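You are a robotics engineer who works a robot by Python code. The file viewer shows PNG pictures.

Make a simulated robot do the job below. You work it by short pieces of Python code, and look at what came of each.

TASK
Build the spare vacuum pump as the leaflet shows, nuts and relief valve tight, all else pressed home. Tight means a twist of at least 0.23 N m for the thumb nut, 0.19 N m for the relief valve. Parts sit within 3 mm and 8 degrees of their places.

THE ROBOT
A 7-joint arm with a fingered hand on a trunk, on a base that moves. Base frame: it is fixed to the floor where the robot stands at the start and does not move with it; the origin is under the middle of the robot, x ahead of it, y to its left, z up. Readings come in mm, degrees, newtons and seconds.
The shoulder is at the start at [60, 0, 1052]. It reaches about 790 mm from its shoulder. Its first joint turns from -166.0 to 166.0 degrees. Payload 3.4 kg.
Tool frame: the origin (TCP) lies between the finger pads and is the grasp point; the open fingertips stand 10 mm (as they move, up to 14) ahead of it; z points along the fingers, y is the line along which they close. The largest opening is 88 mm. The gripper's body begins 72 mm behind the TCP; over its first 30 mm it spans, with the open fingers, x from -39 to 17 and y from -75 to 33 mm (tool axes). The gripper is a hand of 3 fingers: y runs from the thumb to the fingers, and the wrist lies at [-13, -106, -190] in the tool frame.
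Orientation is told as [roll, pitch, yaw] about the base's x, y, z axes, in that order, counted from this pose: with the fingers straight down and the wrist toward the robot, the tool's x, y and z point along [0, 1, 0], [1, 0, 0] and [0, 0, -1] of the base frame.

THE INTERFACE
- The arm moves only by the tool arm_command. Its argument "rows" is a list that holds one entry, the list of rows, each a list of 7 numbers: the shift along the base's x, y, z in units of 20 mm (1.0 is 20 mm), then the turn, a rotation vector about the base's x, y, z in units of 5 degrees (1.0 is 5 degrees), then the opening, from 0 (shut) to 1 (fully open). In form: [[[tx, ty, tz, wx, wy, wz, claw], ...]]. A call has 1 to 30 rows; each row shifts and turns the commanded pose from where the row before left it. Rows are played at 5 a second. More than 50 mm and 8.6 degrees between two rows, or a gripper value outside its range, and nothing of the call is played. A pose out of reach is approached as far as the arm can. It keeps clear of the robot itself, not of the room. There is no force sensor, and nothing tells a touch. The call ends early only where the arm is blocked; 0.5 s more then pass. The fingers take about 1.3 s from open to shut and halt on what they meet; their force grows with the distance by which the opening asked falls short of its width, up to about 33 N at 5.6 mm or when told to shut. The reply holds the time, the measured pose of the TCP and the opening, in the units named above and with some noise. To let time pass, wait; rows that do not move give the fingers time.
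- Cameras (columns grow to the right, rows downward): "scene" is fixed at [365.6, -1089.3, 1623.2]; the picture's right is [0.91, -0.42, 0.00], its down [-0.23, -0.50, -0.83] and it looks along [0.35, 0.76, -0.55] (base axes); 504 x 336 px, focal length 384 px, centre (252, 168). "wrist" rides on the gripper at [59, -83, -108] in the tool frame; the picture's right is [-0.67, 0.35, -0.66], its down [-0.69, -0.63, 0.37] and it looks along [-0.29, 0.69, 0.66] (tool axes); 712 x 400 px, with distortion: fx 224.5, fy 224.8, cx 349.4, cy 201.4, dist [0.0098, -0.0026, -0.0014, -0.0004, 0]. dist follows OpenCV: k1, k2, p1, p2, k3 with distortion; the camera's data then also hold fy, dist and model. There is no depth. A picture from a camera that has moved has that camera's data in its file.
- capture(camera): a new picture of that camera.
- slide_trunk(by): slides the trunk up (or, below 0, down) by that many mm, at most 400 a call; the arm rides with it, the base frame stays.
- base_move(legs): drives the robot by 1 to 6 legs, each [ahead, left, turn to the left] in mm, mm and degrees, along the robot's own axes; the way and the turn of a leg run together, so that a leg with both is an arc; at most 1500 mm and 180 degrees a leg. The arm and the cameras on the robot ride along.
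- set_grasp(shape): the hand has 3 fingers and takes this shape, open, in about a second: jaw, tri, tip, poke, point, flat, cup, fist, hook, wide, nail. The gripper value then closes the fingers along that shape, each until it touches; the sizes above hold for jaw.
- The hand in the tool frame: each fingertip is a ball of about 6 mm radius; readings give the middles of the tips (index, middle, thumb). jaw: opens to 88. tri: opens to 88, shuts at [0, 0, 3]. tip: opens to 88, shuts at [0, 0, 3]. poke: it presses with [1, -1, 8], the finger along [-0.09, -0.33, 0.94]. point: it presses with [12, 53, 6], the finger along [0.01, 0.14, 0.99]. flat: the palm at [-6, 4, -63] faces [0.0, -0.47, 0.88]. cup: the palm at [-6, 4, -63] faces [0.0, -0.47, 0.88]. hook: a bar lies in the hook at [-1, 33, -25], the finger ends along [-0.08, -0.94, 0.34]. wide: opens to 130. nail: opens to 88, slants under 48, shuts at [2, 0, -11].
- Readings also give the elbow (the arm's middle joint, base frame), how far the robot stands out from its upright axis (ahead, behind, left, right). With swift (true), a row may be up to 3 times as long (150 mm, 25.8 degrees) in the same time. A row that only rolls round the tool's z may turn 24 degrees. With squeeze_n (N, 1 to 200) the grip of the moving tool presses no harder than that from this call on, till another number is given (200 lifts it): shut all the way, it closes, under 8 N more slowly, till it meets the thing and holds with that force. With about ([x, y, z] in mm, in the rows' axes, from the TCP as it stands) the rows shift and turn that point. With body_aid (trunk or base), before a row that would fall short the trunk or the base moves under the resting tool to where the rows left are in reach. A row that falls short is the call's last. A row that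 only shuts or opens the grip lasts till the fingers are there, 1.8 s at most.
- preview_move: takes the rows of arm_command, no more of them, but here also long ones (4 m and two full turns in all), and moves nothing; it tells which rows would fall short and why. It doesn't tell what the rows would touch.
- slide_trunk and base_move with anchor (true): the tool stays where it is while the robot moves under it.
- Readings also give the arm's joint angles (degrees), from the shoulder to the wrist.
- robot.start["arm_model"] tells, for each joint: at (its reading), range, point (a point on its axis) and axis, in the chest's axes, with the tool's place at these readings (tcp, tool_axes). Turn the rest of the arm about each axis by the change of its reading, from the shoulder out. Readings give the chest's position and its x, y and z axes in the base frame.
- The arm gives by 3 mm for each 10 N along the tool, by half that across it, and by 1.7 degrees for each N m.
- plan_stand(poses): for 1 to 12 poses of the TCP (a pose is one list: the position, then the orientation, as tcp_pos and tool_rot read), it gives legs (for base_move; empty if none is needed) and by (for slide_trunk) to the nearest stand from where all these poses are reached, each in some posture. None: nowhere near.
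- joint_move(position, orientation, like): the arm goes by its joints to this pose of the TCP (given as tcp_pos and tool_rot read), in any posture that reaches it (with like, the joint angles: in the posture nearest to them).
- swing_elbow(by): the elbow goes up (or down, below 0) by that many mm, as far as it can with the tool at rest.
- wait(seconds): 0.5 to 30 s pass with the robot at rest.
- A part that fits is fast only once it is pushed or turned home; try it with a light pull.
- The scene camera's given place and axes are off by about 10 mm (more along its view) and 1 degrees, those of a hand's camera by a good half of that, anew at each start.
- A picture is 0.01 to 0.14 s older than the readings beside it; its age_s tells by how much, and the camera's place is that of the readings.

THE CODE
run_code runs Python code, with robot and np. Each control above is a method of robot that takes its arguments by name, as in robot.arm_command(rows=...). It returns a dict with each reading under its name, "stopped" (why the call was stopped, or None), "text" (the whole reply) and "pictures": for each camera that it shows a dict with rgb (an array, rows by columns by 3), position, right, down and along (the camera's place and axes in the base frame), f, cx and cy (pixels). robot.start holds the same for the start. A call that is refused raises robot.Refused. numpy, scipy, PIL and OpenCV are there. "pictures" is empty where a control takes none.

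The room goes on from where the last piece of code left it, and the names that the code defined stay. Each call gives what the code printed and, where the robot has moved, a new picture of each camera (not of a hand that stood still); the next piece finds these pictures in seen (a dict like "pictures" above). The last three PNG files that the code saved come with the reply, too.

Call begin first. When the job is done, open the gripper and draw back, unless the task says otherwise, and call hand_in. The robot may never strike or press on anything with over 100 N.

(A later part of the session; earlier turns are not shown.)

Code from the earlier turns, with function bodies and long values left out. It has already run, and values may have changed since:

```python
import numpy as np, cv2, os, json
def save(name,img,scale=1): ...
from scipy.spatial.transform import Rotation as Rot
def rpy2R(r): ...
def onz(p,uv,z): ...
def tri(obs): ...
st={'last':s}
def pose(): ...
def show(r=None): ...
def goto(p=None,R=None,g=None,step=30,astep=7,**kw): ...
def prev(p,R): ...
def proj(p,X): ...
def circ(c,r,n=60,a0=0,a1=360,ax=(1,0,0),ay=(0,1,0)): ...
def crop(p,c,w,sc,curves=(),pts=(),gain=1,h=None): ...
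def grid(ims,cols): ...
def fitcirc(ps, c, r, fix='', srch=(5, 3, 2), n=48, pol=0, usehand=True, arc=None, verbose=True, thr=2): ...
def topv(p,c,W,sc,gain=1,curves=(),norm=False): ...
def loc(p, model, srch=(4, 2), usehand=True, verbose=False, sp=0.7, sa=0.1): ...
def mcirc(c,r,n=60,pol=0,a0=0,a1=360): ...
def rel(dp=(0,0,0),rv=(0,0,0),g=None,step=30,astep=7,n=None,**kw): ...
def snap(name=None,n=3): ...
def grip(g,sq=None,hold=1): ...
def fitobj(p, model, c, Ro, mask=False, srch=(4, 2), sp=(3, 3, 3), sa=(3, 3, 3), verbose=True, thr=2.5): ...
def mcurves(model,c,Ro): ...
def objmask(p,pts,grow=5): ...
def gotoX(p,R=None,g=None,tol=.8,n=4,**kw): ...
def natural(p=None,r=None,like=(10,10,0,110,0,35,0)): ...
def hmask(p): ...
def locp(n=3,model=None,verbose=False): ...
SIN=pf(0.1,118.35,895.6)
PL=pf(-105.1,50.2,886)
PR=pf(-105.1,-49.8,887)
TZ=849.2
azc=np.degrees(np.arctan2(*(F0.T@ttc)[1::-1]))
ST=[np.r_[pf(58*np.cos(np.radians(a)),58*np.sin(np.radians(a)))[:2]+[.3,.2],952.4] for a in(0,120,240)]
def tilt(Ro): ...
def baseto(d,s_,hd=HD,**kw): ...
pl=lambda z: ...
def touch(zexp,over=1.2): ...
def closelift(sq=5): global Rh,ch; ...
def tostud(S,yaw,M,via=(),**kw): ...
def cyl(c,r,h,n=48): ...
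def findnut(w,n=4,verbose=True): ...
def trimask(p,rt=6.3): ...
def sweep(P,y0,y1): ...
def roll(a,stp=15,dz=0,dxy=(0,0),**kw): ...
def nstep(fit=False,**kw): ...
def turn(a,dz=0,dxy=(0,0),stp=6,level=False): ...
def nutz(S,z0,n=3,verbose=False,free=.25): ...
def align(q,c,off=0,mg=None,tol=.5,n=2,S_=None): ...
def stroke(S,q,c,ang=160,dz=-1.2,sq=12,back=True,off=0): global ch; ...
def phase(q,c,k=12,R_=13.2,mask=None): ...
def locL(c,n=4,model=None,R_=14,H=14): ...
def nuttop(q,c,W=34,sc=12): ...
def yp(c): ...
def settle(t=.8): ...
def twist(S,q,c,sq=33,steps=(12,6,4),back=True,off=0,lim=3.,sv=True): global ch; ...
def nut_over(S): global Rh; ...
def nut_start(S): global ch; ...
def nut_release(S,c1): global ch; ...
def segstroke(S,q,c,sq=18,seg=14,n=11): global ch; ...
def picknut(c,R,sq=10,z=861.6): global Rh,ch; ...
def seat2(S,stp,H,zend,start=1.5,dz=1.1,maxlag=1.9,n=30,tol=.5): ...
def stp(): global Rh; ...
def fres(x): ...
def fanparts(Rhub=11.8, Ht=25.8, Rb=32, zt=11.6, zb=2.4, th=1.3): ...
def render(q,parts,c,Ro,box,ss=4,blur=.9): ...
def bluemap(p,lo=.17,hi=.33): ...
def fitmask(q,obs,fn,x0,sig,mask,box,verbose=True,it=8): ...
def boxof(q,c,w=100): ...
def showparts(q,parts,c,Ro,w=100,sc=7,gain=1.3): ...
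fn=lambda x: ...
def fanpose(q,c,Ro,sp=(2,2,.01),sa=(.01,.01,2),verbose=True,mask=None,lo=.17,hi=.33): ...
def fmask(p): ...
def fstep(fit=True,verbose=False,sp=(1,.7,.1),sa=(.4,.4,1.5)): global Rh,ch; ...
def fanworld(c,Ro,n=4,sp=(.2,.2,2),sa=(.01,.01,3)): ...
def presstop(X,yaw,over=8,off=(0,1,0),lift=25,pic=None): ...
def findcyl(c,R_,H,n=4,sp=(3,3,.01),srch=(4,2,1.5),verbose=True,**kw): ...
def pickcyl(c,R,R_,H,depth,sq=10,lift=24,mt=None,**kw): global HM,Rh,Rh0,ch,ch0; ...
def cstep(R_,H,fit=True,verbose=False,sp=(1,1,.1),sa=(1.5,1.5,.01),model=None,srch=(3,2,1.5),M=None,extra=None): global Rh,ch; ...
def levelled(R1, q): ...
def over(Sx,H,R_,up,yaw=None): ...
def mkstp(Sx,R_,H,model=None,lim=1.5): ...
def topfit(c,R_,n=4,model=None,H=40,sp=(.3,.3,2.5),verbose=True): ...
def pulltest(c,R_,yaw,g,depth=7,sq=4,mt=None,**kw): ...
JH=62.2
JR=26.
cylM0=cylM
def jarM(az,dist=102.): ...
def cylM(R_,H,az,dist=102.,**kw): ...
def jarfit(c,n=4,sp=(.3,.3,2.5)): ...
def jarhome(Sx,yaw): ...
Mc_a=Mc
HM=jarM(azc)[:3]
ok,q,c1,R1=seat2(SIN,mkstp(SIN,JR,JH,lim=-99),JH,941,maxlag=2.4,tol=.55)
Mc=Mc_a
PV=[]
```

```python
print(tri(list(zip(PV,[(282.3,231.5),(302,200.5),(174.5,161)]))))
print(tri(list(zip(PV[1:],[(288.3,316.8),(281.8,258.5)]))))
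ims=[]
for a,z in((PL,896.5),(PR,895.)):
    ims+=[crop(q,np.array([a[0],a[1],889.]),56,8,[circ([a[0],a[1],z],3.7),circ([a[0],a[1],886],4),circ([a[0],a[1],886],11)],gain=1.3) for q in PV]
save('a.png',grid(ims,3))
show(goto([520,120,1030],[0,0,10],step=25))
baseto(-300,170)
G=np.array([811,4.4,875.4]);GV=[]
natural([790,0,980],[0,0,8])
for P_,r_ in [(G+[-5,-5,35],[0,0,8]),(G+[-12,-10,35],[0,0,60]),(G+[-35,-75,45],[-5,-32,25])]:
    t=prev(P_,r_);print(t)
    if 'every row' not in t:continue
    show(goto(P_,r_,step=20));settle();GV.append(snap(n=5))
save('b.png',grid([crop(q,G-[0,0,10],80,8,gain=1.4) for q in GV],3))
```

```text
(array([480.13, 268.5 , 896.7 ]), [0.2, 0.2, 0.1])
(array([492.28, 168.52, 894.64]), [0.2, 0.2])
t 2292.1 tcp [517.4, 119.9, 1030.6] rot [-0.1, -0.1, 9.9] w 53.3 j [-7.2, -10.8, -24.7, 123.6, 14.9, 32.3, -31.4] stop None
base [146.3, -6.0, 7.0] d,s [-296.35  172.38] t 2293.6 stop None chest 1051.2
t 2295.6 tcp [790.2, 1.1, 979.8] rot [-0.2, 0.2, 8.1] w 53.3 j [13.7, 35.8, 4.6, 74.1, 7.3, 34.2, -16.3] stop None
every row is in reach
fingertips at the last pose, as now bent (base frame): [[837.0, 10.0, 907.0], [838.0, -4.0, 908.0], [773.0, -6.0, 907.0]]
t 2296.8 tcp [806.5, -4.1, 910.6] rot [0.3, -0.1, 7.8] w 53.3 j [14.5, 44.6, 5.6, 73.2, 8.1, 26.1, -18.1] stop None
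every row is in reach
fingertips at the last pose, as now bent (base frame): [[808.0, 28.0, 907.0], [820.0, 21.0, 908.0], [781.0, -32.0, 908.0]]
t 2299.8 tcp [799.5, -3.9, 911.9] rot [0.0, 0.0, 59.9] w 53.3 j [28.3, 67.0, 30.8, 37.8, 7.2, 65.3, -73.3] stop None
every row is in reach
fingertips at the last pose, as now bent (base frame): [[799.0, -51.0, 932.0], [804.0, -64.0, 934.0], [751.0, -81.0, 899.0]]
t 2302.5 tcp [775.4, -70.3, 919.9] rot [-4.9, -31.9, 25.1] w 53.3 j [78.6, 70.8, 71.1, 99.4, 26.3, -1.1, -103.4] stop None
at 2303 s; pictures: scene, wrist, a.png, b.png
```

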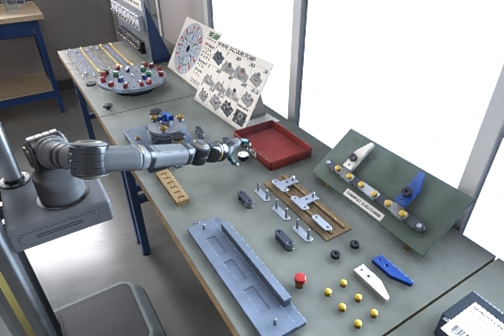

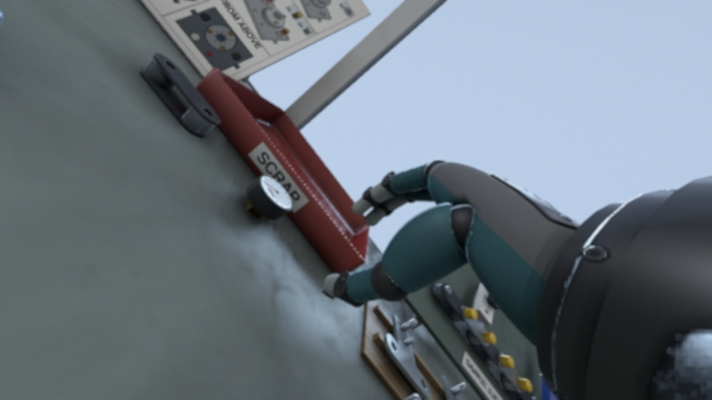

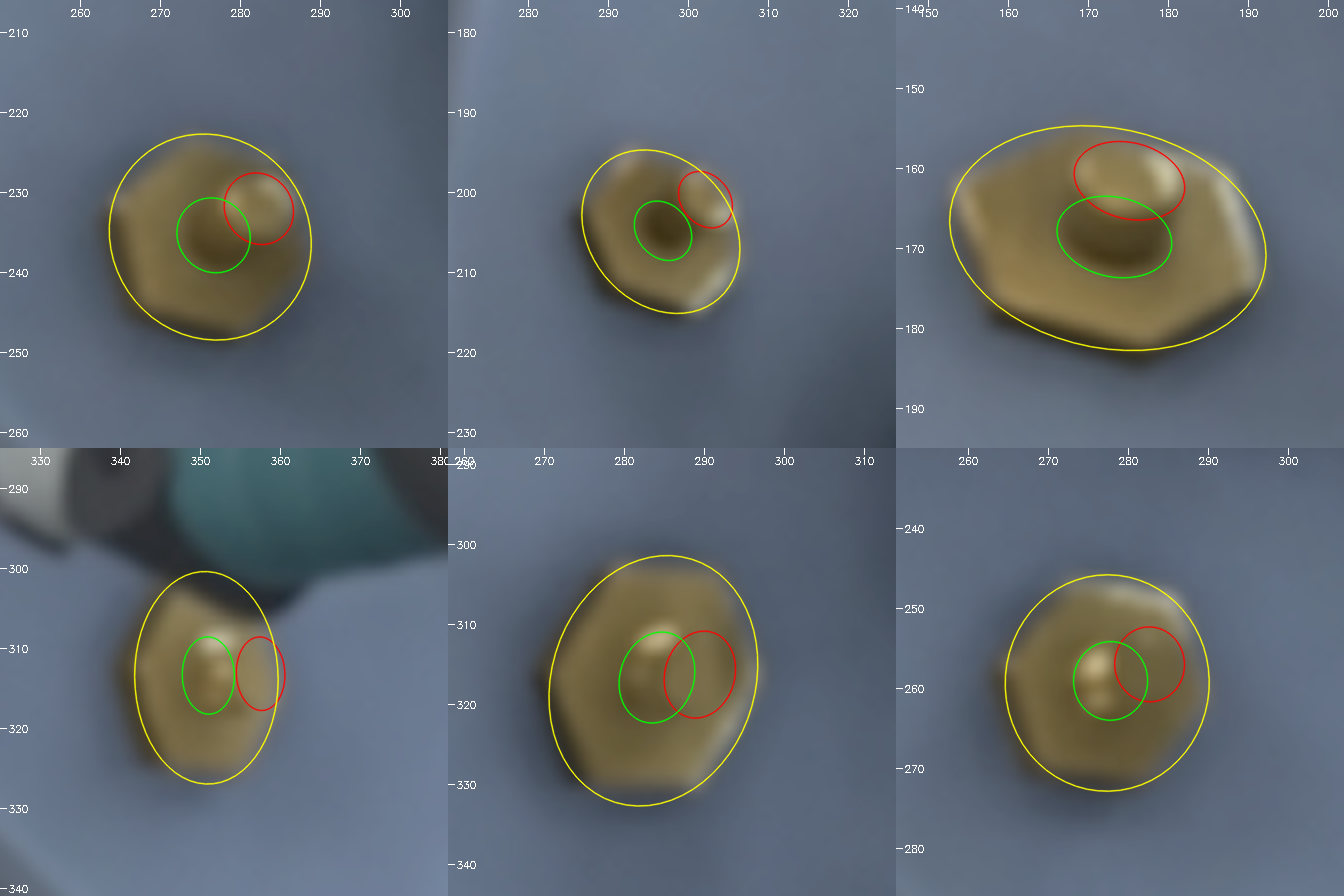

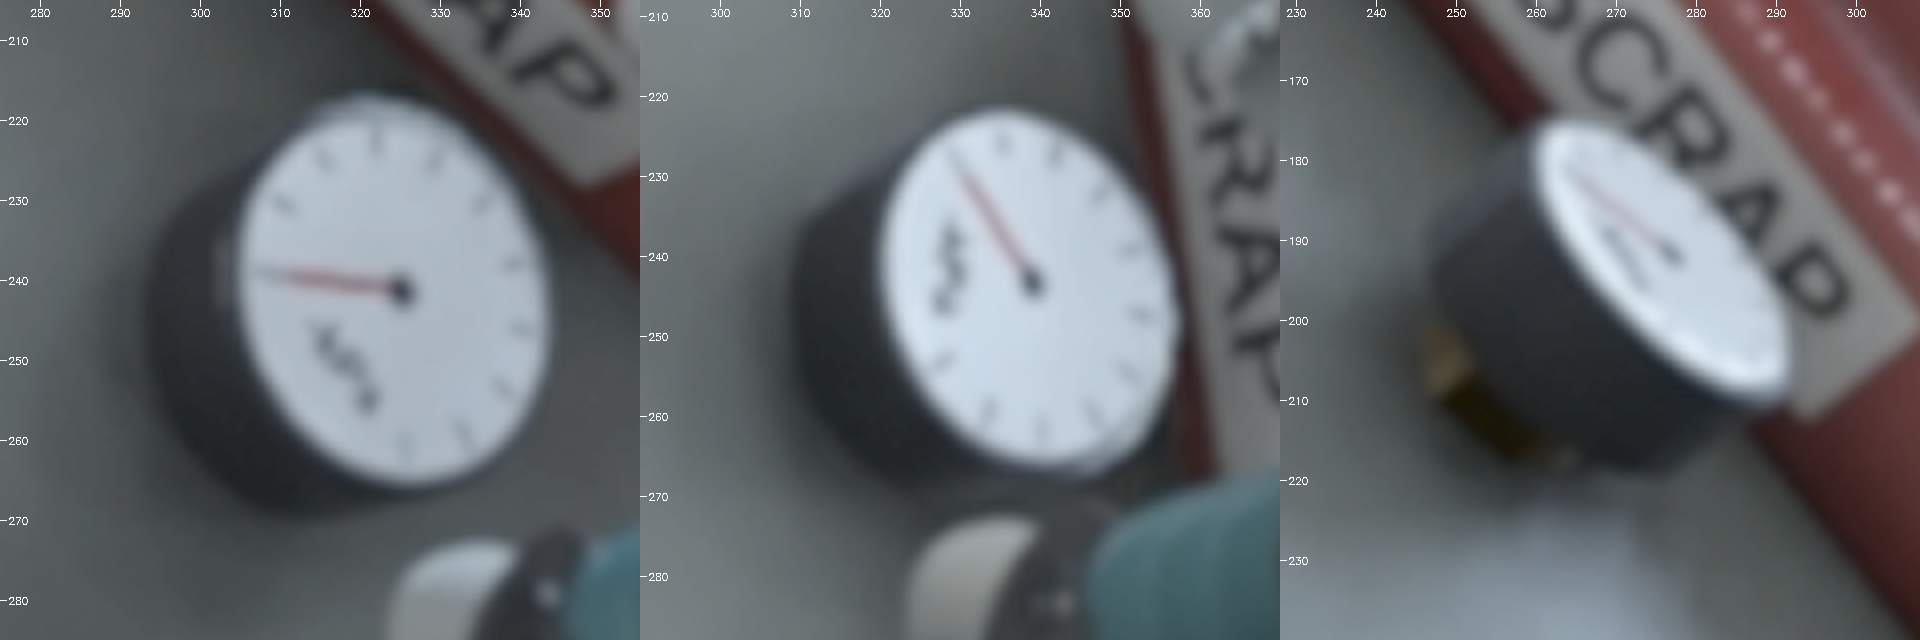

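```python
print(st['last']['elbow'] if 'elbow' in st['last'] else [k for k in st['last']])
show(rel([0,0,70],step=20));print(st['last'].get('elbow'))
natural([790,0,980],[0,0,8])
X,e=tri(list(zip(GV,[(325.2,241.2),(339.1,243.2),(277,191.7)])));print(X,e)
xt=fitcirc(GV,X,18.5,srch=(2,1.5,1.2),pol=-1)
xb=fitcirc(GV,xt[:3]-[0,0,16],19.3,fix='xy',srch=(3,2,1.5),arc='near',pol=1)
nd=[onz(q,u,xt[2])-xt[:3] for q,u in zip(GV,[(307,238.8),(329,227),(263.5,180.5)])];print([np.degrees(np.arctan2(a[1],a[0])) for a in nd])
cu=[circ(xt[:3],xt[3]),circ(xb[:3],xb[3]),circ([xt[0],xt[1],TZ],9)]
save('a.png',grid([crop(q,G-[0,0,10],70,8,cu,gain=1.5) for q in GV],3))
save('b.png',topv(GV[0],xt[:3],50,10))
```

```text
[317.1, -227.4, 1123.5]
t 2304.7 tcp [775.5, -69.5, 989.1] rot [-4.8, -31.9, 25.1] w 53.3 j [78.3, 56.1, 70.7, 99.0, 31.5, 4.6, -94.8] stop None
[309.7, -201.9, 1189.5]
t 2307.0 tcp [791.2, -0.5, 980.3] rot [-0.1, 0.1, 8.0] w 53.3 j [14.2, 35.6, 5.3, 74.3, 6.6, 34.1, -15.6] stop None
[810.98   4.66 878.37] [1.0, 0.8, 0.9]
  circle [812.85   4.67 876.71  19.67] n 114 med 0.3
  circle [812.85   4.67 859.25  18.97] n 101 med 0.57
[np.float64(134.36738035590776), np.float64(128.07340611051313), np.float64(127.0819682710213)]
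at 2307 s; pictures: scene, wrist, a.png, b.png
```

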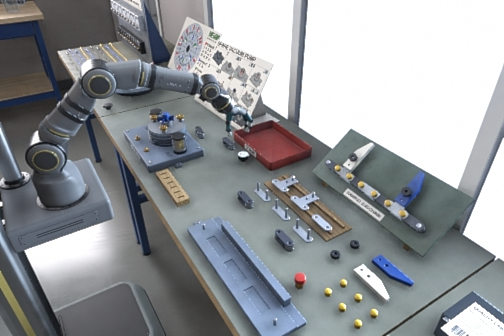

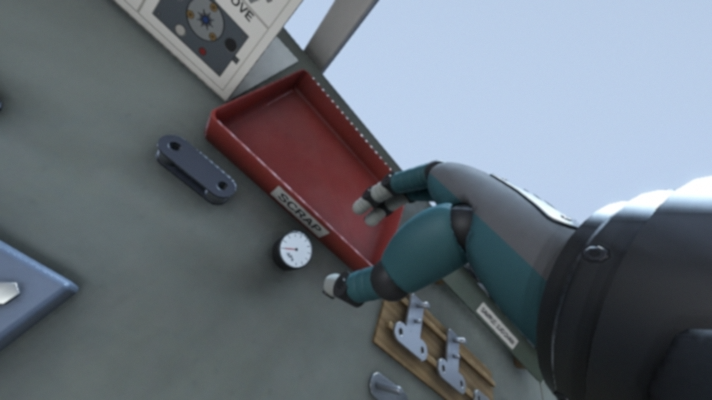

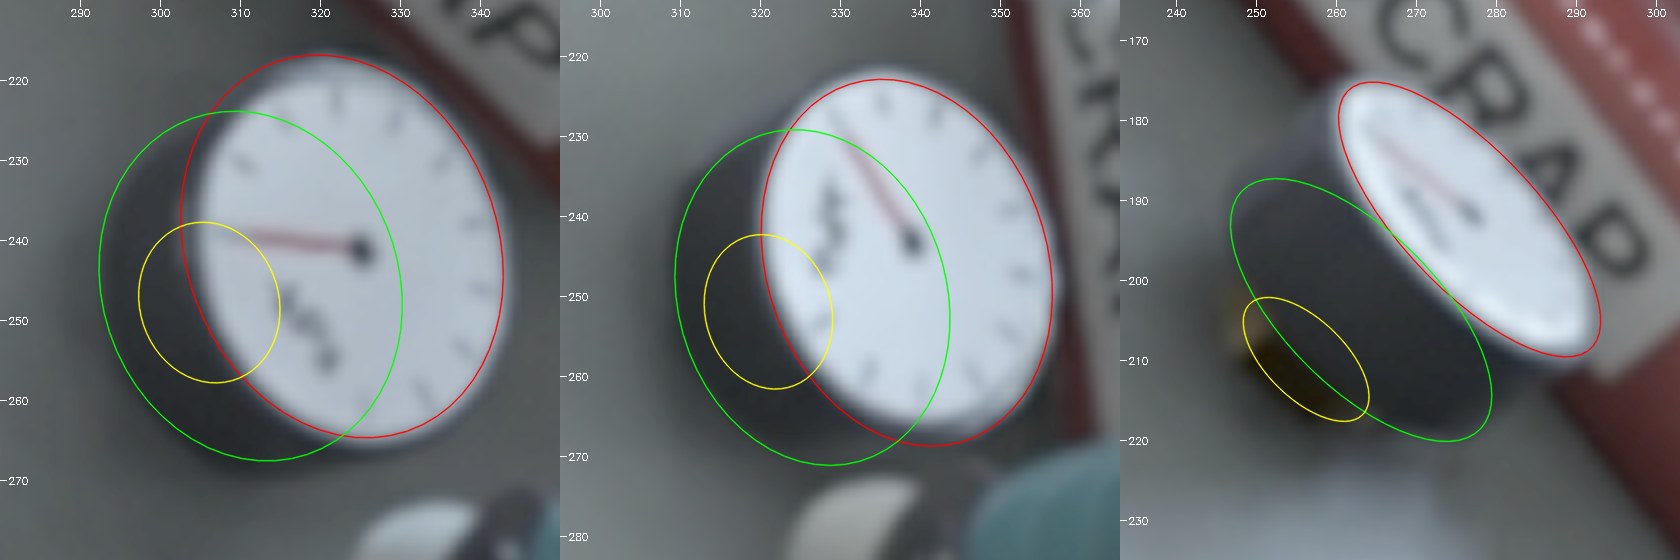

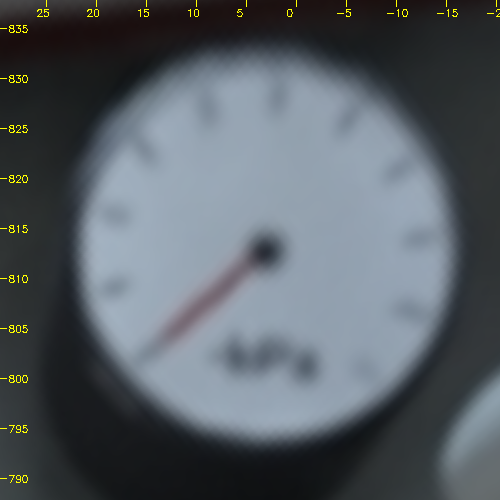

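```python
p=snap(n=3)
print('tray bottom edge',[onz(GV[0],u,TZ).round(0) for u in [(322,206),(352,240)]],'top edge',[onz(p,u,890).round(0) for u in [(215,110),(372,268)]])
print(tri([(p,(209,112)),(GV[2],(217,68))]))
baseto(-240,110)
G=np.array([812.5,4.0,877.]);R=rpy2R([0,0,80])
print(prev(G+[0,0,-6],R))
show(goto(G+[0,0,100],R,step=30))
show(gotoX(G+[0,0,35],R,step=20,n=1));settle()
p=snap(n=4);save('a.png',topv(p,[820,4,890],110,6,gain=1.3))
```

```text
tray bottom edge [array([859.,  20., 849.]), array([859., -29., 849.])] top edge [array([842., 161., 890.]), array([864., -83., 890.])]
(array([836.31, 159.31, 891.09]), [1.9, 1.9])
base [212.8, -60.5, 7.7] d,s [-237.48  109.72] t 2308.2 stop None chest 1049.9
every row is in reach
fingertips at the last pose, as now bent (base frame): [[810.0, 36.0, 867.0], [824.0, 34.0, 868.0], [806.0, -29.0, 868.0]]
t 2310.9 tcp [814.1, 3.6, 976.9] rot [-0.1, 0.1, 80.1] w 53.3 j [26.8, 55.7, 32.7, 46.8, 10.1, 75.7, -82.7] stop None
t 2313.1 tcp [812.9, 2.3, 912.3] rot [0.2, -0.4, 80.0] w 53.3 j [28.1, 59.9, 32.4, 52.3, 10.3, 68.1, -87.1] stop None
at 2314 s; pictures: scene, wrist, a.png
```

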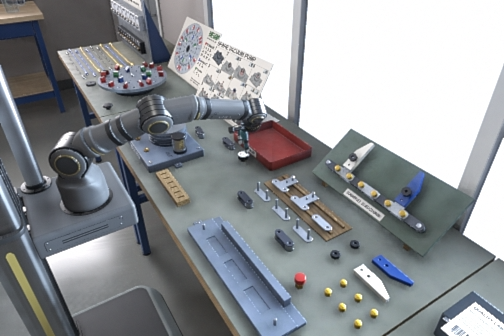

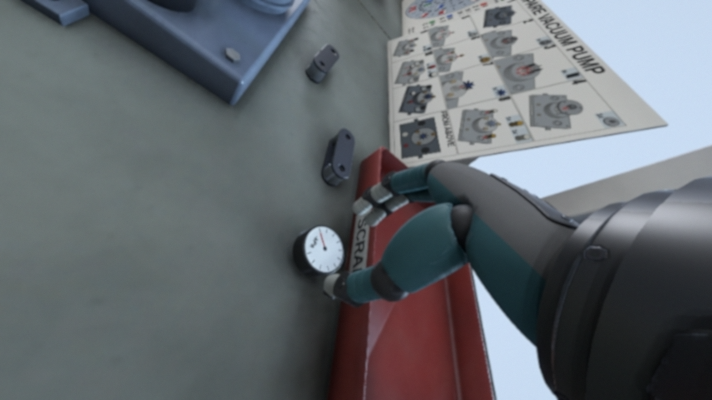

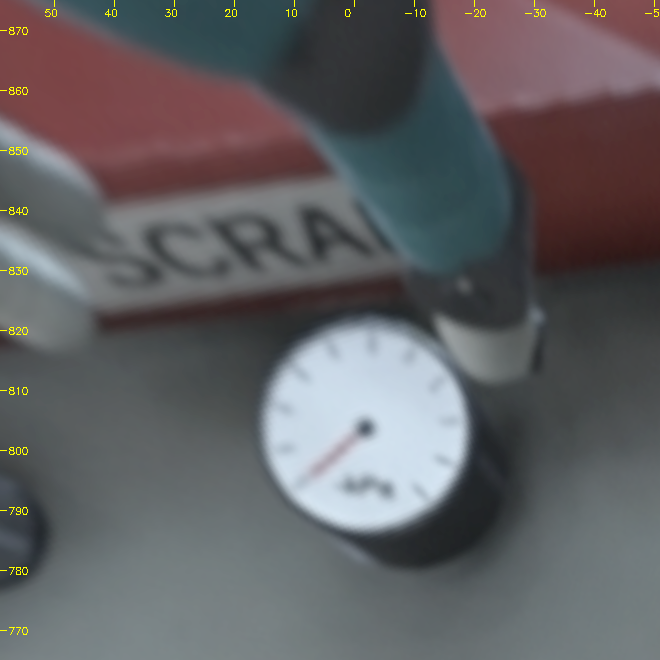

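```python
GV.append(p)
for q in GV:
    x=fitcirc([q],[*onz(q,proj(q,[812,4,877.5]),877.5)],18.6,fix='z',srch=(3,2,1.2),pol=-1)
    xb=fitcirc([q],x[:3]-[0,0,17],19.7,fix='xyr',srch=(3,2,1.5),arc='near',pol=1)
x=fitcirc([p],[812,4,877.5],18.6,fix='z',srch=(3,2,1.2),pol=-1);G=x[:3].copy()
save('a.png',crop(p,G-[0,0,8],70,9,[circ(G,x[3]),circ(G-[0,0,17.5],19.7),circ(G,.5)],gain=1.6))
```

```text
circle [812.25   3.29 877.5   18.64] n 42 med 0.13
  circle [812.25   3.29 859.92  19.7 ] n 48 med 0.13
  circle [812.58   5.15 877.5   19.36] n 43 med 0.17
  circle [812.58   5.15 859.63  19.7 ] n 39 med 0.43
  circle [810.07   4.57 877.5   18.64] n 48 med 0.2
  circle [810.07   4.57 861.63  19.7 ] n 39 med 0.21
  circle [810.47   4.98 877.5   18.51] n 48 med 0.11
  circle [810.47   4.98 860.38  19.7 ] n 45 med 0.27
  circle [810.47   4.98 877.5   18.51] n 48 med 0.11
at 2314 s; pictures: a.png
```

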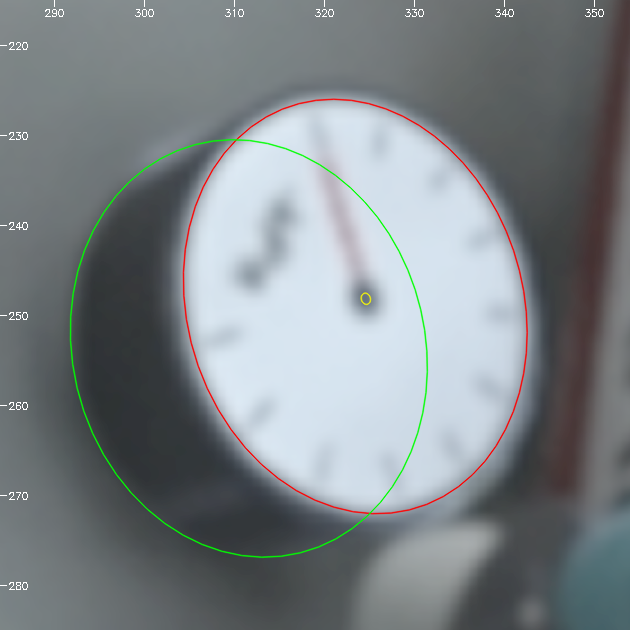

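```python
GR,GH=19.71,28.3
def gaugeM(az,dist=102.):
    da=np.degrees(np.arccos(GR/dist))
    return [mcirc([0,0,0],18.6,70,-1),mcirc([0,0,-17.2],19.7,40,1,az-da+8,az+da-8)]
def cylM(R_,H,az,dist=102.,**kw):
    return jarM(az,dist) if R_==JR else gaugeM(az,dist) if R_==GR else cylM0(R_,H,az,dist=dist,**kw)
grip(.63)
pickcyl(G,R,GR,GH,5.5,sq=11,lift=32)
```

```text
grip 56.0 [[7.1, 33.2, 3.4], [-6.5, 33.4, 3.9], [0.1, -33.8, 2.6]] [812.9, 2.0, 912.3]
in tool [-0.78 -0.18 -5.23]
  obj d [-0.01  0.02  0.01 -0.22 -0.84 -0.  ] n 64 inl 62 med 0.1
  ring [-0.78 -0.16 -5.22] tilt [-0.22 -0.84 -0.  ]
grip 33.9 [[7.8, 21.1, 3.9], [-7.0, 22.3, 3.1], [-0.7, -26.2, 2.2]] [810.0, 6.1, 872.4]
grip 32.4 [[7.2, 21.4, 3.0], [-6.7, 20.9, 3.5], [-0.7, -25.6, 3.3]] [810.1, 6.1, 872.4]
[[8.1, 21.2, 3.1], [-6.7, 20.9, 3.5], [-0.4, -25.0, 3.4]] 32.3
  obj d [ 0.02 -0.54  0.18 -0.88  0.28 -0.  ] n 49 inl 44 med 0.08
  ring [-0.75 -0.72 -5.05] tilt [-0.88  0.28 -0.  ]
at 2323 s; pictures: scene, wrist, a.png
```

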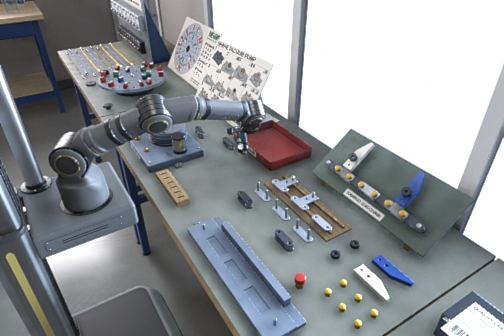

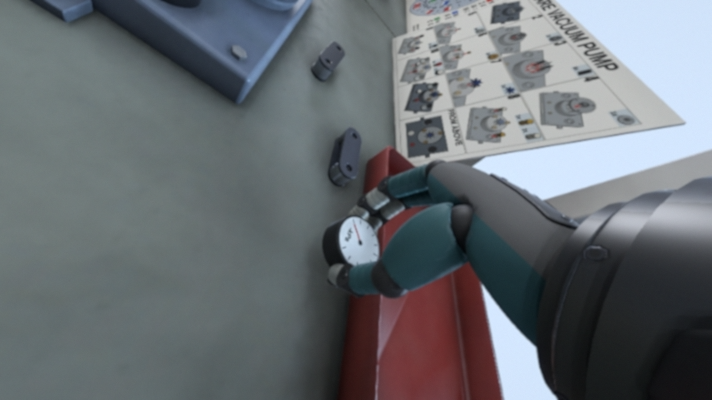

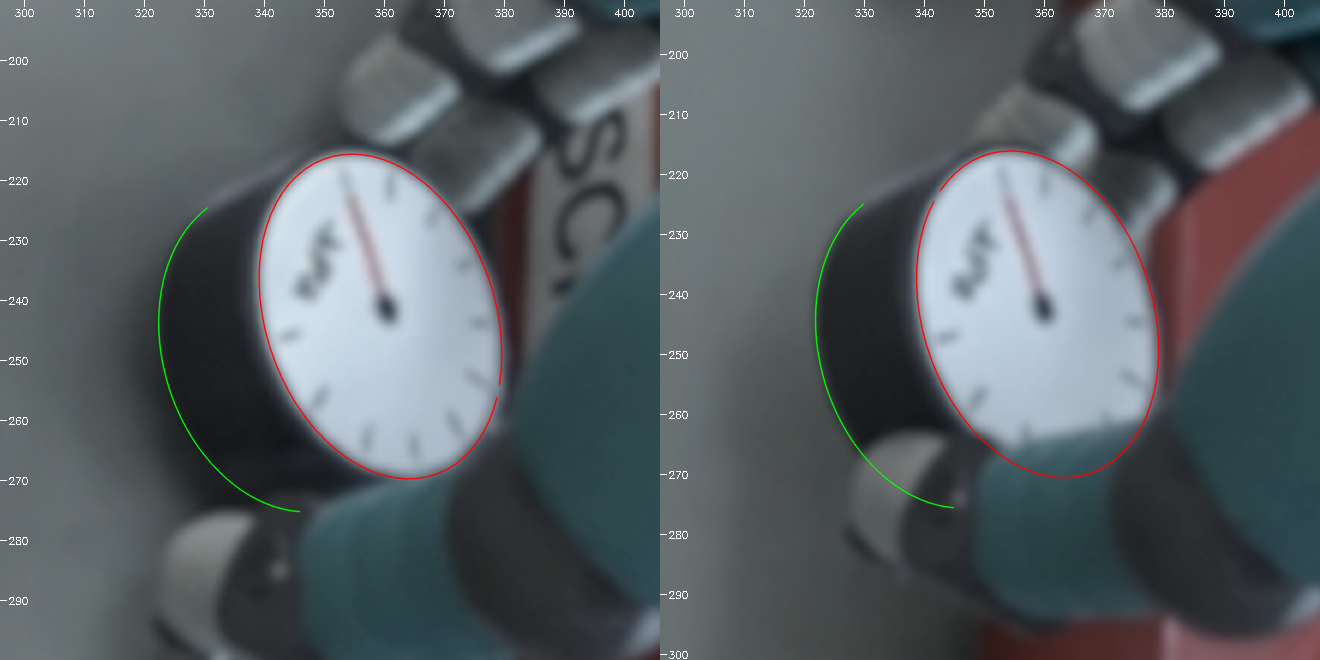

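```python
show(goto([795,0,990],step=20));show(goto([640,20,1040],[0,0,70],step=25))
baseto(-345,110);baseto(-345,340)
PLt=np.array([480.2,268.4,896.6])
print(prev([PLt[0],PLt[1],1020],[0,0,92.5]));print(prev([PLt[0],PLt[1],905],[0,0,92.5]))
show(goto([PLt[0],PLt[1],1020],[0,0,92.5],step=25))
show(goto([PLt[0],PLt[1],955],[0,0,92.5],step=20));settle(.6)
BI=Rot.from_rotvec([-.2,-.5,0],degrees=True).as_matrix()
q,c1,R1=over(PLt,GH,GR,8)
nd=onz(q,(353,220),c1[2])-c1;print('needle',np.degrees(np.arctan2(nd[1],nd[0])))
save('a.png',grid([crop(q,c1-[0,0,20],100,7,mcurves(HM,c1,R1)+[circ(PLt,3.7),circ(c1-R1[:,2]*GH,4)],gain=1.4),crop(q,(350,230),280,2.5,[m[0] for m in Mc])],2))
```

```text
t 2324.9 tcp [796.0, 1.5, 990.7] rot [0.2, 0.2, 80.0] w 32.3 j [29.8, 50.3, 33.5, 54.4, 11.5, 74.3, -82.8] stop None
t 2326.8 tcp [640.7, 19.0, 1040.2] rot [0.1, -0.4, 70.0] w 31.9 j [53.6, 3.7, 41.7, 108.6, 38.1, 63.0, -90.3] stop None
base [108.4, -80.0, 7.8] d,s [-343.53  103.92] t 2328.3 stop None chest 1051.0
base [75.3, 155.0, 7.4] d,s [-345.88  341.23] t 2330.4 stop None chest 1050.1
every row is in reach
fingertips at the last pose, as now bent (base frame): [[470.0, 289.0, 1017.0], [485.0, 289.0, 1017.0], [478.0, 243.0, 1017.0]]
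every row is in reach
fingertips at the last pose, as now bent (base frame): [[470.0, 289.0, 902.0], [485.0, 289.0, 902.0], [479.0, 243.0, 902.0]]
t 2331.8 tcp [480.1, 268.4, 1020.3] rot [-0.1, -0.1, 92.7] w 32.4 j [48.9, 9.8, 44.9, 106.9, 32.5, 69.4, -102.4] stop None
t 2333.3 tcp [479.5, 267.5, 956.1] rot [-0.1, -0.1, 92.7] w 32.1 j [46.7, 17.1, 43.4, 112.5, 30.3, 58.7, -106.8] stop None
  obj d [ 0.02 -0.02  0.01 -0.04  0.17 -0.  ] n 47 inl 44 med 0.06
  ring [-1.27 -0.5  -5.04] tilt [-1.62  0.86  0.  ]
  loc [-0.18 -0.23 -0.46 -0.01  0.02 -0.  ] n 34 inl 26 med 0.1
foot [-0.32  0.27  8.31] tilt 0.12995240727751917
t 2335.5 tcp [478.9, 269.3, 928.5] rot [-0.9, 1.5, 92.6] w 32.1 j [45.0, 19.4, 42.8, 115.1, 28.7, 52.8, -107.8] stop None
needle 147.0479925832543
at 2336 s; pictures: scene, wrist, a.png
```

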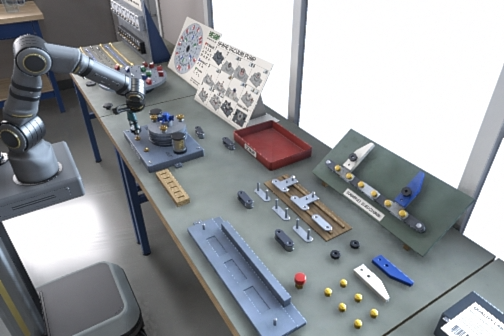

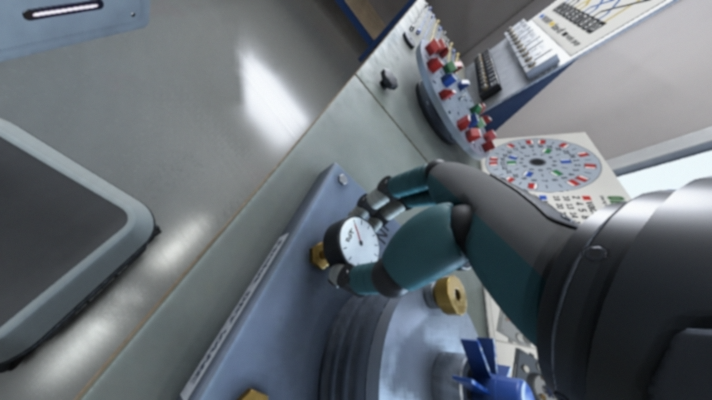

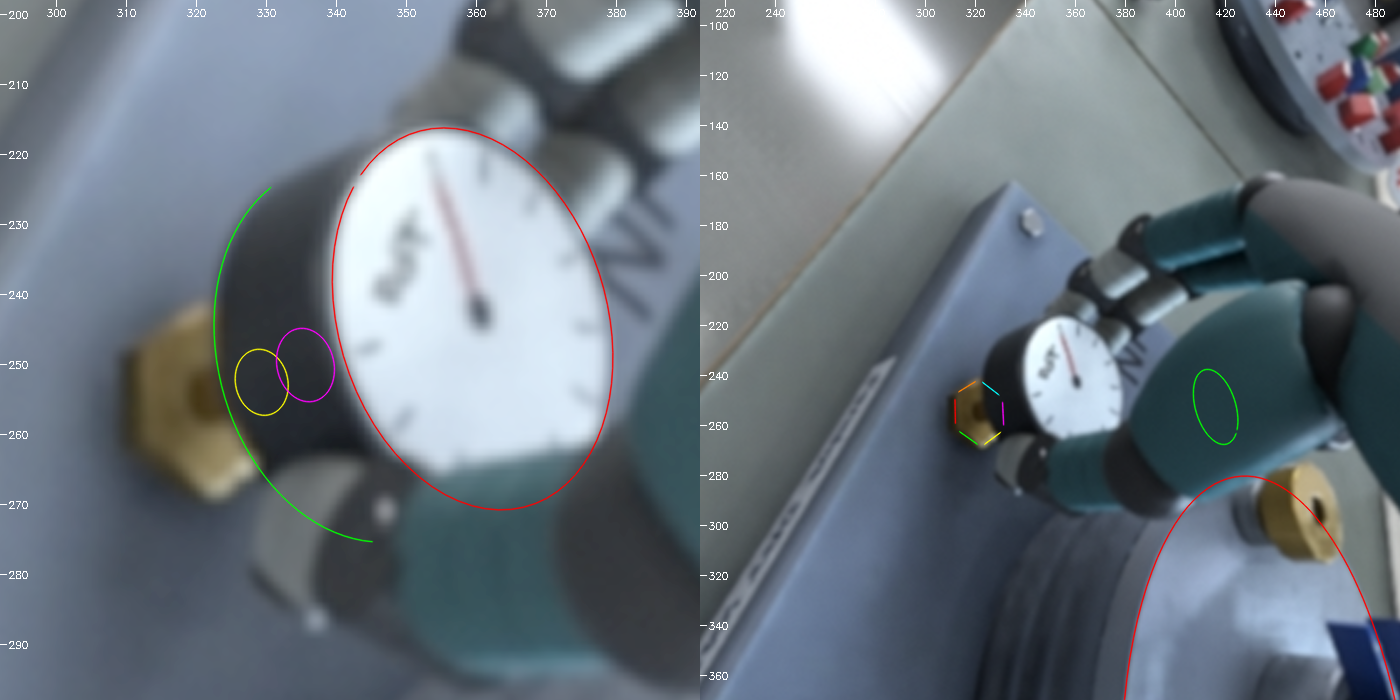

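```python
turn(-4);settle(.5)
def gstp():return cstep(GR,16.5,fit=True,sp=(.7,.7,.05),sa=(.5,.5,.01),srch=(2,1.5))
ok,q,c1,R1=seat2(PLt,gstp,GH,910,maxlag=2.3,tol=.5);show();print(c1,tilt(R1),st['last']['fingertips'])
save('a.png',crop(q,c1-[0,0,15],100,7,mcurves(HM,c1,R1)+[circ(PLt,3.7),circ(c1-R1[:,2]*GH,4)],gain=1.4))
```

```text
e -0.01 -0.45 up 7.68 lag 0.0 [-1.25 -0.49 -5.05]
  e -0.09 -0.05 up 6.14 lag 0.0 [-1.27 -0.49 -5.05]
  e -0.15 0.13 up 5.41 lag 0.0 [-1.27 -0.5  -5.05]
  e -0.43 0.48 up 3.90 lag 0.0 [-1.27 -0.51 -5.05]
  e 0.35 0.35 up 3.23 lag 0.0 [-1.27 -0.52 -5.05]
  e 0.09 0.23 up 1.94 lag 0.0 [-1.28 -0.56 -5.05]
  e -0.12 -0.61 up 0.16 lag 0.0 [-1.26 -0.5  -5.05]
  e -0.70 0.03 up 0.74 lag 0.6 [-1.27 -0.56 -5.05]
  e 0.72 0.46 up 0.28 lag 0.0 [-1.27 -0.54 -5.05]
  e 0.80 0.35 up 0.46 lag 0.2 [-1.27 -0.57 -5.05]
  e 0.02 -0.55 up 0.31 lag 0.0 [-1.27 -0.52 -5.05]
  e -0.06 -0.48 up 0.25 lag 0.0 [-1.27 -0.52 -5.05]
  e -0.66 0.11 up -0.32 lag 0.5 [-1.32 -0.46 -5.05]
  e -0.63 0.11 up -0.41 lag 0.4 [-1.31 -0.47 -5.05]
  e -0.35 0.04 up -0.33 lag 0.4 [-1.33 -0.42 -5.05]
  e -0.00 0.01 up -0.62 lag 1.1 [-1.4  -0.32 -5.05]
  e 0.02 0.14 up -1.00 lag 1.7 [-1.47 -0.3  -5.05]
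  e -0.31 0.28 up -1.04 lag 2.5 [-1.44 -0.45 -5.05]
resist
t 2348.8 tcp [478.1, 269.5, 918.9] rot [-1.0, 1.4, 88.6] w 32.2 j [45.1, 19.4, 42.4, 117.2, 30.5, 48.8, -106.8] stop None
[479.85 268.55 923.86] 0.2583423540602918 [[6.6, 19.8, 2.6], [-8.0, 20.1, 3.4], [0.0, -25.1, 3.3]]
at 2349 s; pictures: scene, wrist, a.png
```

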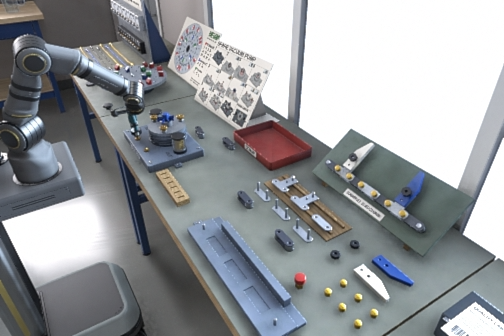

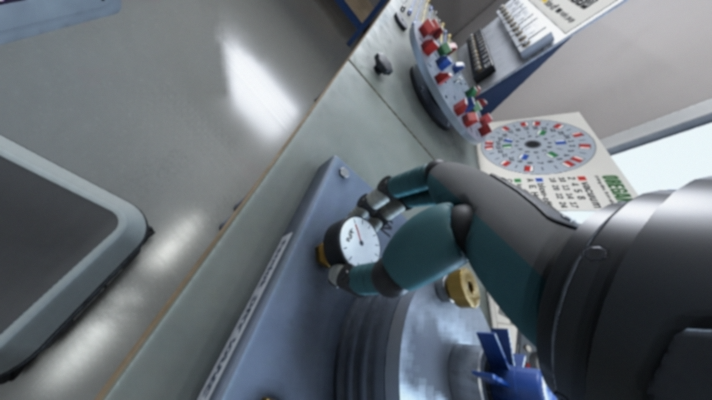

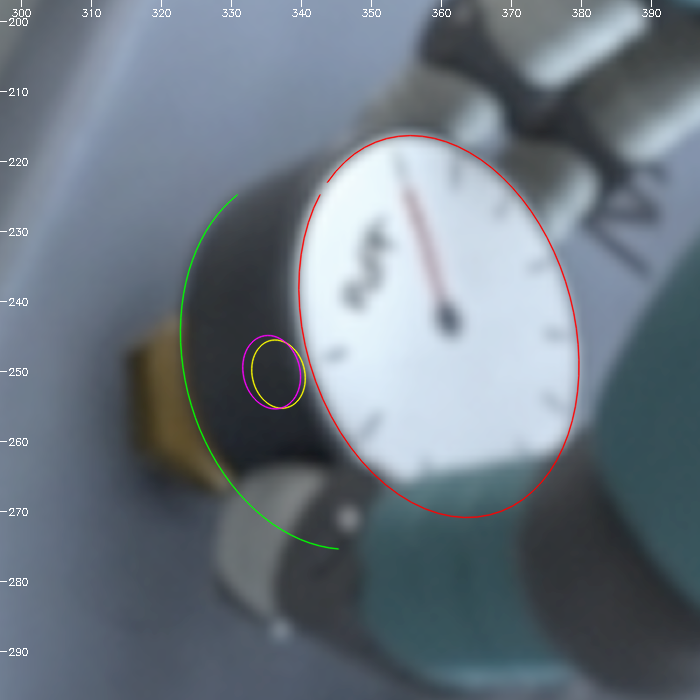

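```python
rel([0,0,5.5],step=2);settle(.6)
ch0[2]-=1.1;GH=29.4
HM=[mcirc([0,0,0],18.47,70,-1),mcirc([0,0,-17.1],19.56,40,1,azc-71,azc+71)]
q,c1,R1=cstep(GR,16.5,verbose=True,sp=(1.5,1.5,.05),sa=(1,1,.01));print(c1-R1[:,2]*GH-PLt,tilt(R1))
ok,q,c1,R1=seat2(PLt,gstp,GH,911,maxlag=2.3,tol=.5);show();print(c1,tilt(R1),st['last']['fingertips'])
save('a.png',crop(q,c1-[0,0,15],100,7,mcurves(HM,c1,R1)+[circ(PLt,3.7),circ(c1-R1[:,2]*GH,4)],gain=1.4))
```

```text
obj d [ 0.86 -1.21  0.   -0.1  -0.36  0.  ] n 47 inl 43 med 0.08
  ring [-0.58 -1.66 -6.15] tilt [-1.8   0.57 -0.  ]
  loc [-0.22 -0.33 -0.74 -0.03  0.04 -0.  ] n 29 inl 28 med 0.15
[-0.6  -0.57  1.47] 0.4824742204234988
  e -0.57 -0.54 up 1.48 lag 0.0 [-0.58 -1.67 -6.15]
  e -0.58 -0.57 up 1.43 lag 0.0 [-0.57 -1.64 -6.15]
  e 0.06 -0.45 up 0.93 lag 0.0 [-0.57 -1.62 -6.15]
  e 0.69 -0.49 up 0.10 lag 0.3 [-0.57 -1.62 -6.15]
  e 0.19 0.38 up -0.59 lag 0.0 [-0.56 -1.63 -6.15]
  e 0.67 0.35 up -1.08 lag 0.6 [-0.57 -1.64 -6.15]
  e 0.39 0.43 up -2.22 lag 0.5 [-0.68 -1.48 -6.15]
  e -0.25 -0.46 up -3.35 lag 0.9 [-0.63 -1.47 -6.15]
  e 0.25 -0.17 up -5.28 lag 0.5 [-0.78 -1.27 -6.15]
  e -0.09 0.79 up -6.60 lag 0.8 [-0.49 -1.22 -6.15]
  e -0.23 0.63 up -7.92 lag 1.0 [-0.36 -1.42 -6.15]
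  e 0.57 0.64 up -10.28 lag 0.1 [ 0.02 -1.38 -6.15]
  e 0.46 1.02 up -10.63 lag 1.4 [-0.62 -1.43 -6.16]
  e 0.51 1.30 up -11.09 lag 2.4 [-1.01 -1.08 -6.15]
resist
t 2359.9 tcp [479.9, 271.3, 909.8] rot [-1.0, 1.2, 88.5] w 31.2 j [44.6, 21.1, 42.1, 117.5, 30.2, 47.1, -107.4] stop None
[480.42 269.74 914.9 ] 0.5836794622269325 [[7.6, 21.6, 4.3], [-8.4, 21.1, 2.6], [0.4, -24.8, 3.3]]
at 2360 s; pictures: scene, wrist, a.png
```

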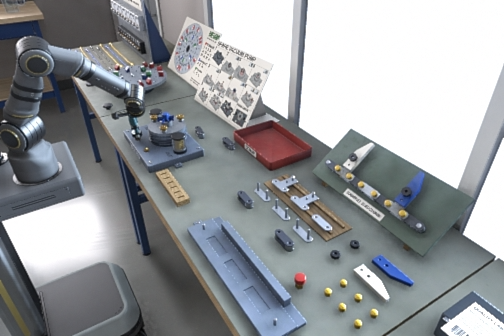

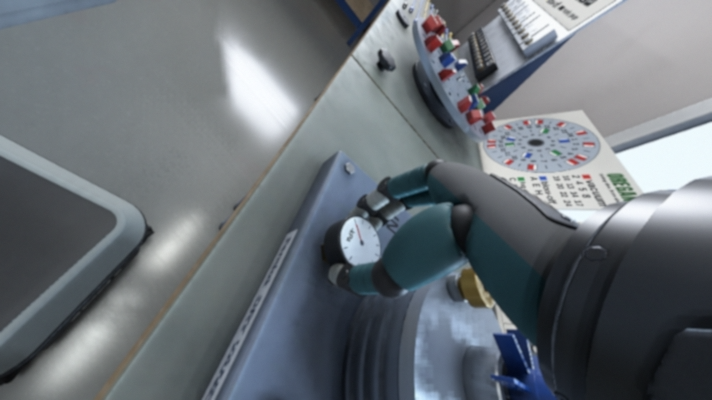

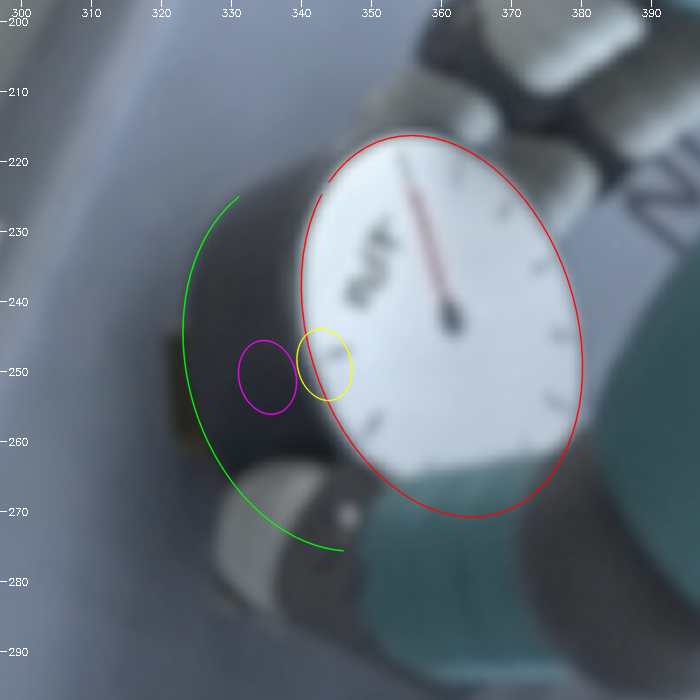

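```python
def gfit(c,n=4,sp=(.3,.3,2.5)):
    p=snap(n=n);q=loc(p,Mc,usehand=objmask(p,cyl(c,GR,17,16),3),sp=.45,sa=.05)
    v=q['position']-c;a=np.degrees(np.arctan2(v[1],v[0]));M=[mcirc([0,0,0],18.47,70,-1),mcirc([0,0,-17.1],19.56,40,1,a-71,a+71)]
    c,_=fitobj(q,M,c,np.eye(3),mask=hmask(p),srch=(4,2,1.5),sp=sp,sa=(.01,.01,.01),thr=1.5,verbose=False);print('   gauge top',c);return q,c,M
c0=np.array([PLt[0],PLt[1],915.3]);ims=[]
grip(.63,hold=1);rel([0,0,25],step=5);settle(.5);q0,c,M=gfit(c0);ims+=[crop(q0,c-[0,0,15],90,6,mcurves(M,c,np.eye(3)),gain=1.4)]
grip(0,12,hold=3);presstop(c0,88.5,over=8,lift=8);grip(.63,sq=12,hold=2);settle(.5)
R=rpy2R([0,0,88.5]);gotoX(c0-[0,0,6]-R@np.array([-.5,-1,0]),R,step=4,n=2);settle(.5);q,c,M=gfit(c0)
grip(0,4,hold=2);settle(.5);q,ca,M=gfit(c0);z=pose()[0][2]
rel([0,0,3],step=1);r=settle(.6);q,cb,M=gfit(ca);print('pull: tcp rose %.1f of 3, part rose %.2f'%(r['tcp_pos'][2]-z,cb[2]-ca[2]));ims.append(crop(q,c-[0,0,15],90,6,mcurves(M,ca,np.eye(3)),gain=1.4))
rel([0,0,-3],step=1.5);grip(.63,sq=12,hold=1);rel([0,0,30],step=6);settle(.5);q,cG,M=gfit(c0);ims.append(crop(q,c-[0,0,15],90,6,mcurves(M,cG,np.eye(3)),gain=1.4))
save('a.png',grid(ims,3))
```

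```text
grip 56.9 [[7.1, 33.6, 4.0], [-8.0, 32.9, 2.8], [-0.3, -35.3, 3.4]] [480.7, 270.5, 905.9]
   gauge top [480.48 268.67 914.57]
grip 0.0 [[7.3, 2.1, 2.6], [-8.4, 0.1, 2.5], [-0.7, -1.7, 1.0]] [478.1, 269.1, 931.3]
press 925.9(2.1) 925.8(4.0) 925.7(5.9) 925.6(7.8) [479.4, 267.9, 925.6] [[5.9, 1.0, 2.5], [-8.4, 0.1, 2.5], [-0.7, -1.0, 1.0]]
grip 56.1 [[7.9, 34.0, 3.1], [-6.9, 34.0, 2.3], [0.4, -35.6, 2.2]] [479.4, 267.7, 938.2]
   gauge top [480.34 268.55 914.9 ]
grip 34.5 [[8.2, 21.4, 2.2], [-7.3, 20.4, 2.7], [0.3, -25.8, 1.1]] [480.2, 269.8, 910.0]
   gauge top [480.21 268.49 915.21]
   gauge top [480.98 268.02 914.44]
pull: tcp rose 0.9 of 3, part rose -0.77
grip 54.0 [[7.8, 33.0, 2.8], [-7.0, 32.7, 3.3], [-0.1, -33.7, 2.9]] [482.8, 270.2, 908.7]
   gauge top [480.14 268.72 914.93]
at 2390 s; pictures: scene, wrist, a.png
```

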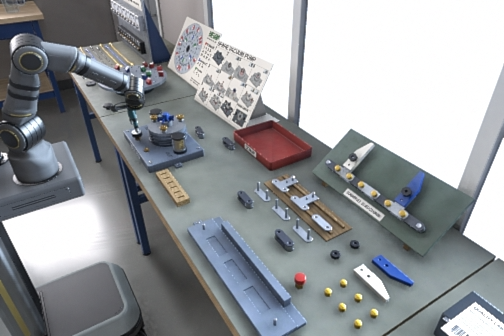

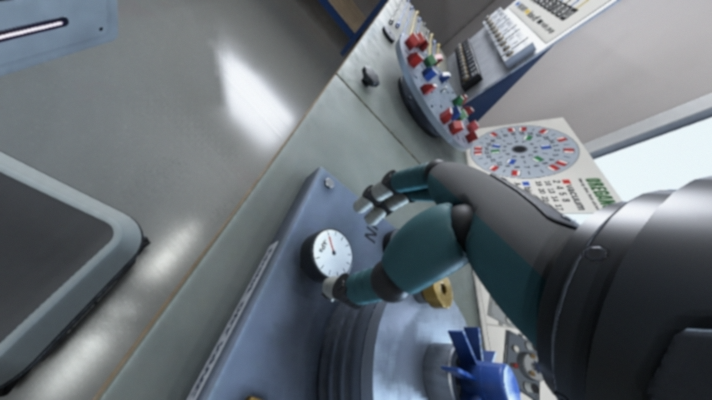

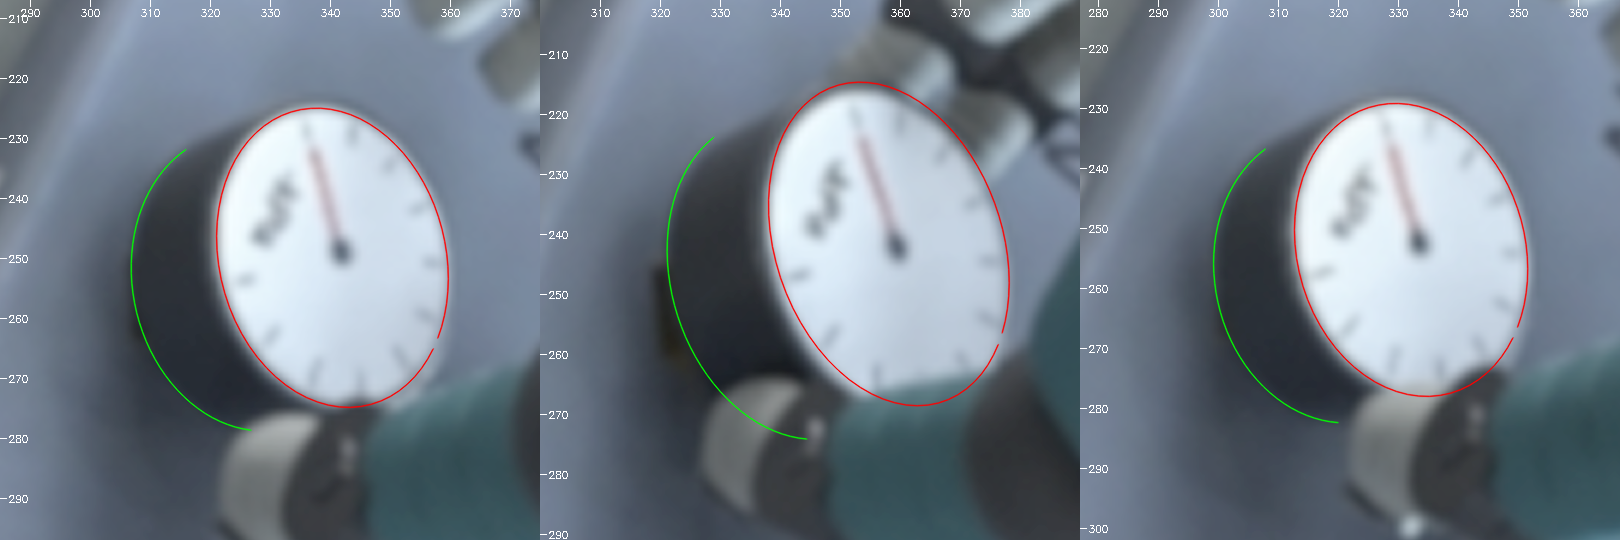

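```python
show(rel([0,0,100],step=25));grip(.5)
show(goto([520,230,1040],[0,0,10],step=30))
baseto(-320,-440)
RV=np.array([713,-574,877.]);VV=[]
natural([700,-575,980],[0,0,8])
for P_,r_ in [(RV+[-5,-5,40],[0,0,8]),(RV+[-12,-10,40],[0,0,65]),(RV+[-10,-70,62],[-5,-28,15])]:
    t=prev(P_,r_);print(t)
    if 'every row' not in t:continue
    show(goto(P_,r_,step=20));settle();VV.append(snap(n=5));print(st['last']['elbow'])
save('b.png',grid([crop(q,RV-[0,0,10],70,9,gain=1.4) for q in VV],3))
```

```text
t 2391.3 tcp [480.0, 270.4, 1037.3] rot [-0.3, -0.2, 88.6] w 54.0 j [48.2, 6.0, 43.0, 106.9, 35.4, 70.1, -99.5] stop None
grip 43.9 [[8.2, 27.7, 2.8], [-6.7, 27.9, 2.2], [0.2, -28.7, 3.1]] [479.9, 270.3, 1037.1]
t 2395.2 tcp [519.8, 229.6, 1041.1] rot [0.5, -0.1, 10.0] w 44.2 j [62.9, -19.8, 53.8, 122.1, 36.6, 37.0, -31.4] stop None
base [194.8, -611.3, 7.4] d,s [-326.74 -434.1 ] t 2399.4 stop None chest 1052.2
t 2401.1 tcp [700.4, -575.2, 979.7] rot [0.0, 0.2, 7.9] w 44.2 j [22.4, 5.8, 15.5, 116.8, 8.9, 21.4, -15.2] stop None
every row is in reach
fingertips at the last pose, as now bent (base frame): [[733.0, -567.0, 914.0], [736.0, -582.0, 914.0], [679.0, -583.0, 914.0]]
t 2402.4 tcp [707.3, -579.5, 917.3] rot [0.2, -0.3, 7.9] w 44.2 j [23.7, 14.6, 16.8, 119.5, 9.8, 9.8, -18.4] stop None
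[353.7, -618.1, 1299.4]
every row is in reach
fingertips at the last pose, as now bent (base frame): [[705.0, -556.0, 914.0], [719.0, -561.0, 914.0], [689.0, -610.0, 914.0]]
t 2405.5 tcp [702.2, -583.5, 917.1] rot [-0.2, 0.0, 65.2] w 44.2 j [57.8, 37.4, 49.7, 99.8, 11.4, 43.9, -82.8] stop None
[390.7, -721.5, 1244.5]
every row is in reach
fingertips at the last pose, as now bent (base frame): [[725.0, -630.0, 948.0], [729.0, -644.0, 950.0], [679.0, -650.0, 923.0]]
t 2408.6 tcp [701.3, -644.1, 939.6] rot [-4.8, -27.8, 15.1] w 44.2 j [101.9, 61.1, 84.6, 136.2, 25.8, -23.4, -92.2] stop None
[275.5, -831.3, 1179.2]
at 2409 s; pictures: scene, wrist, b.png
```

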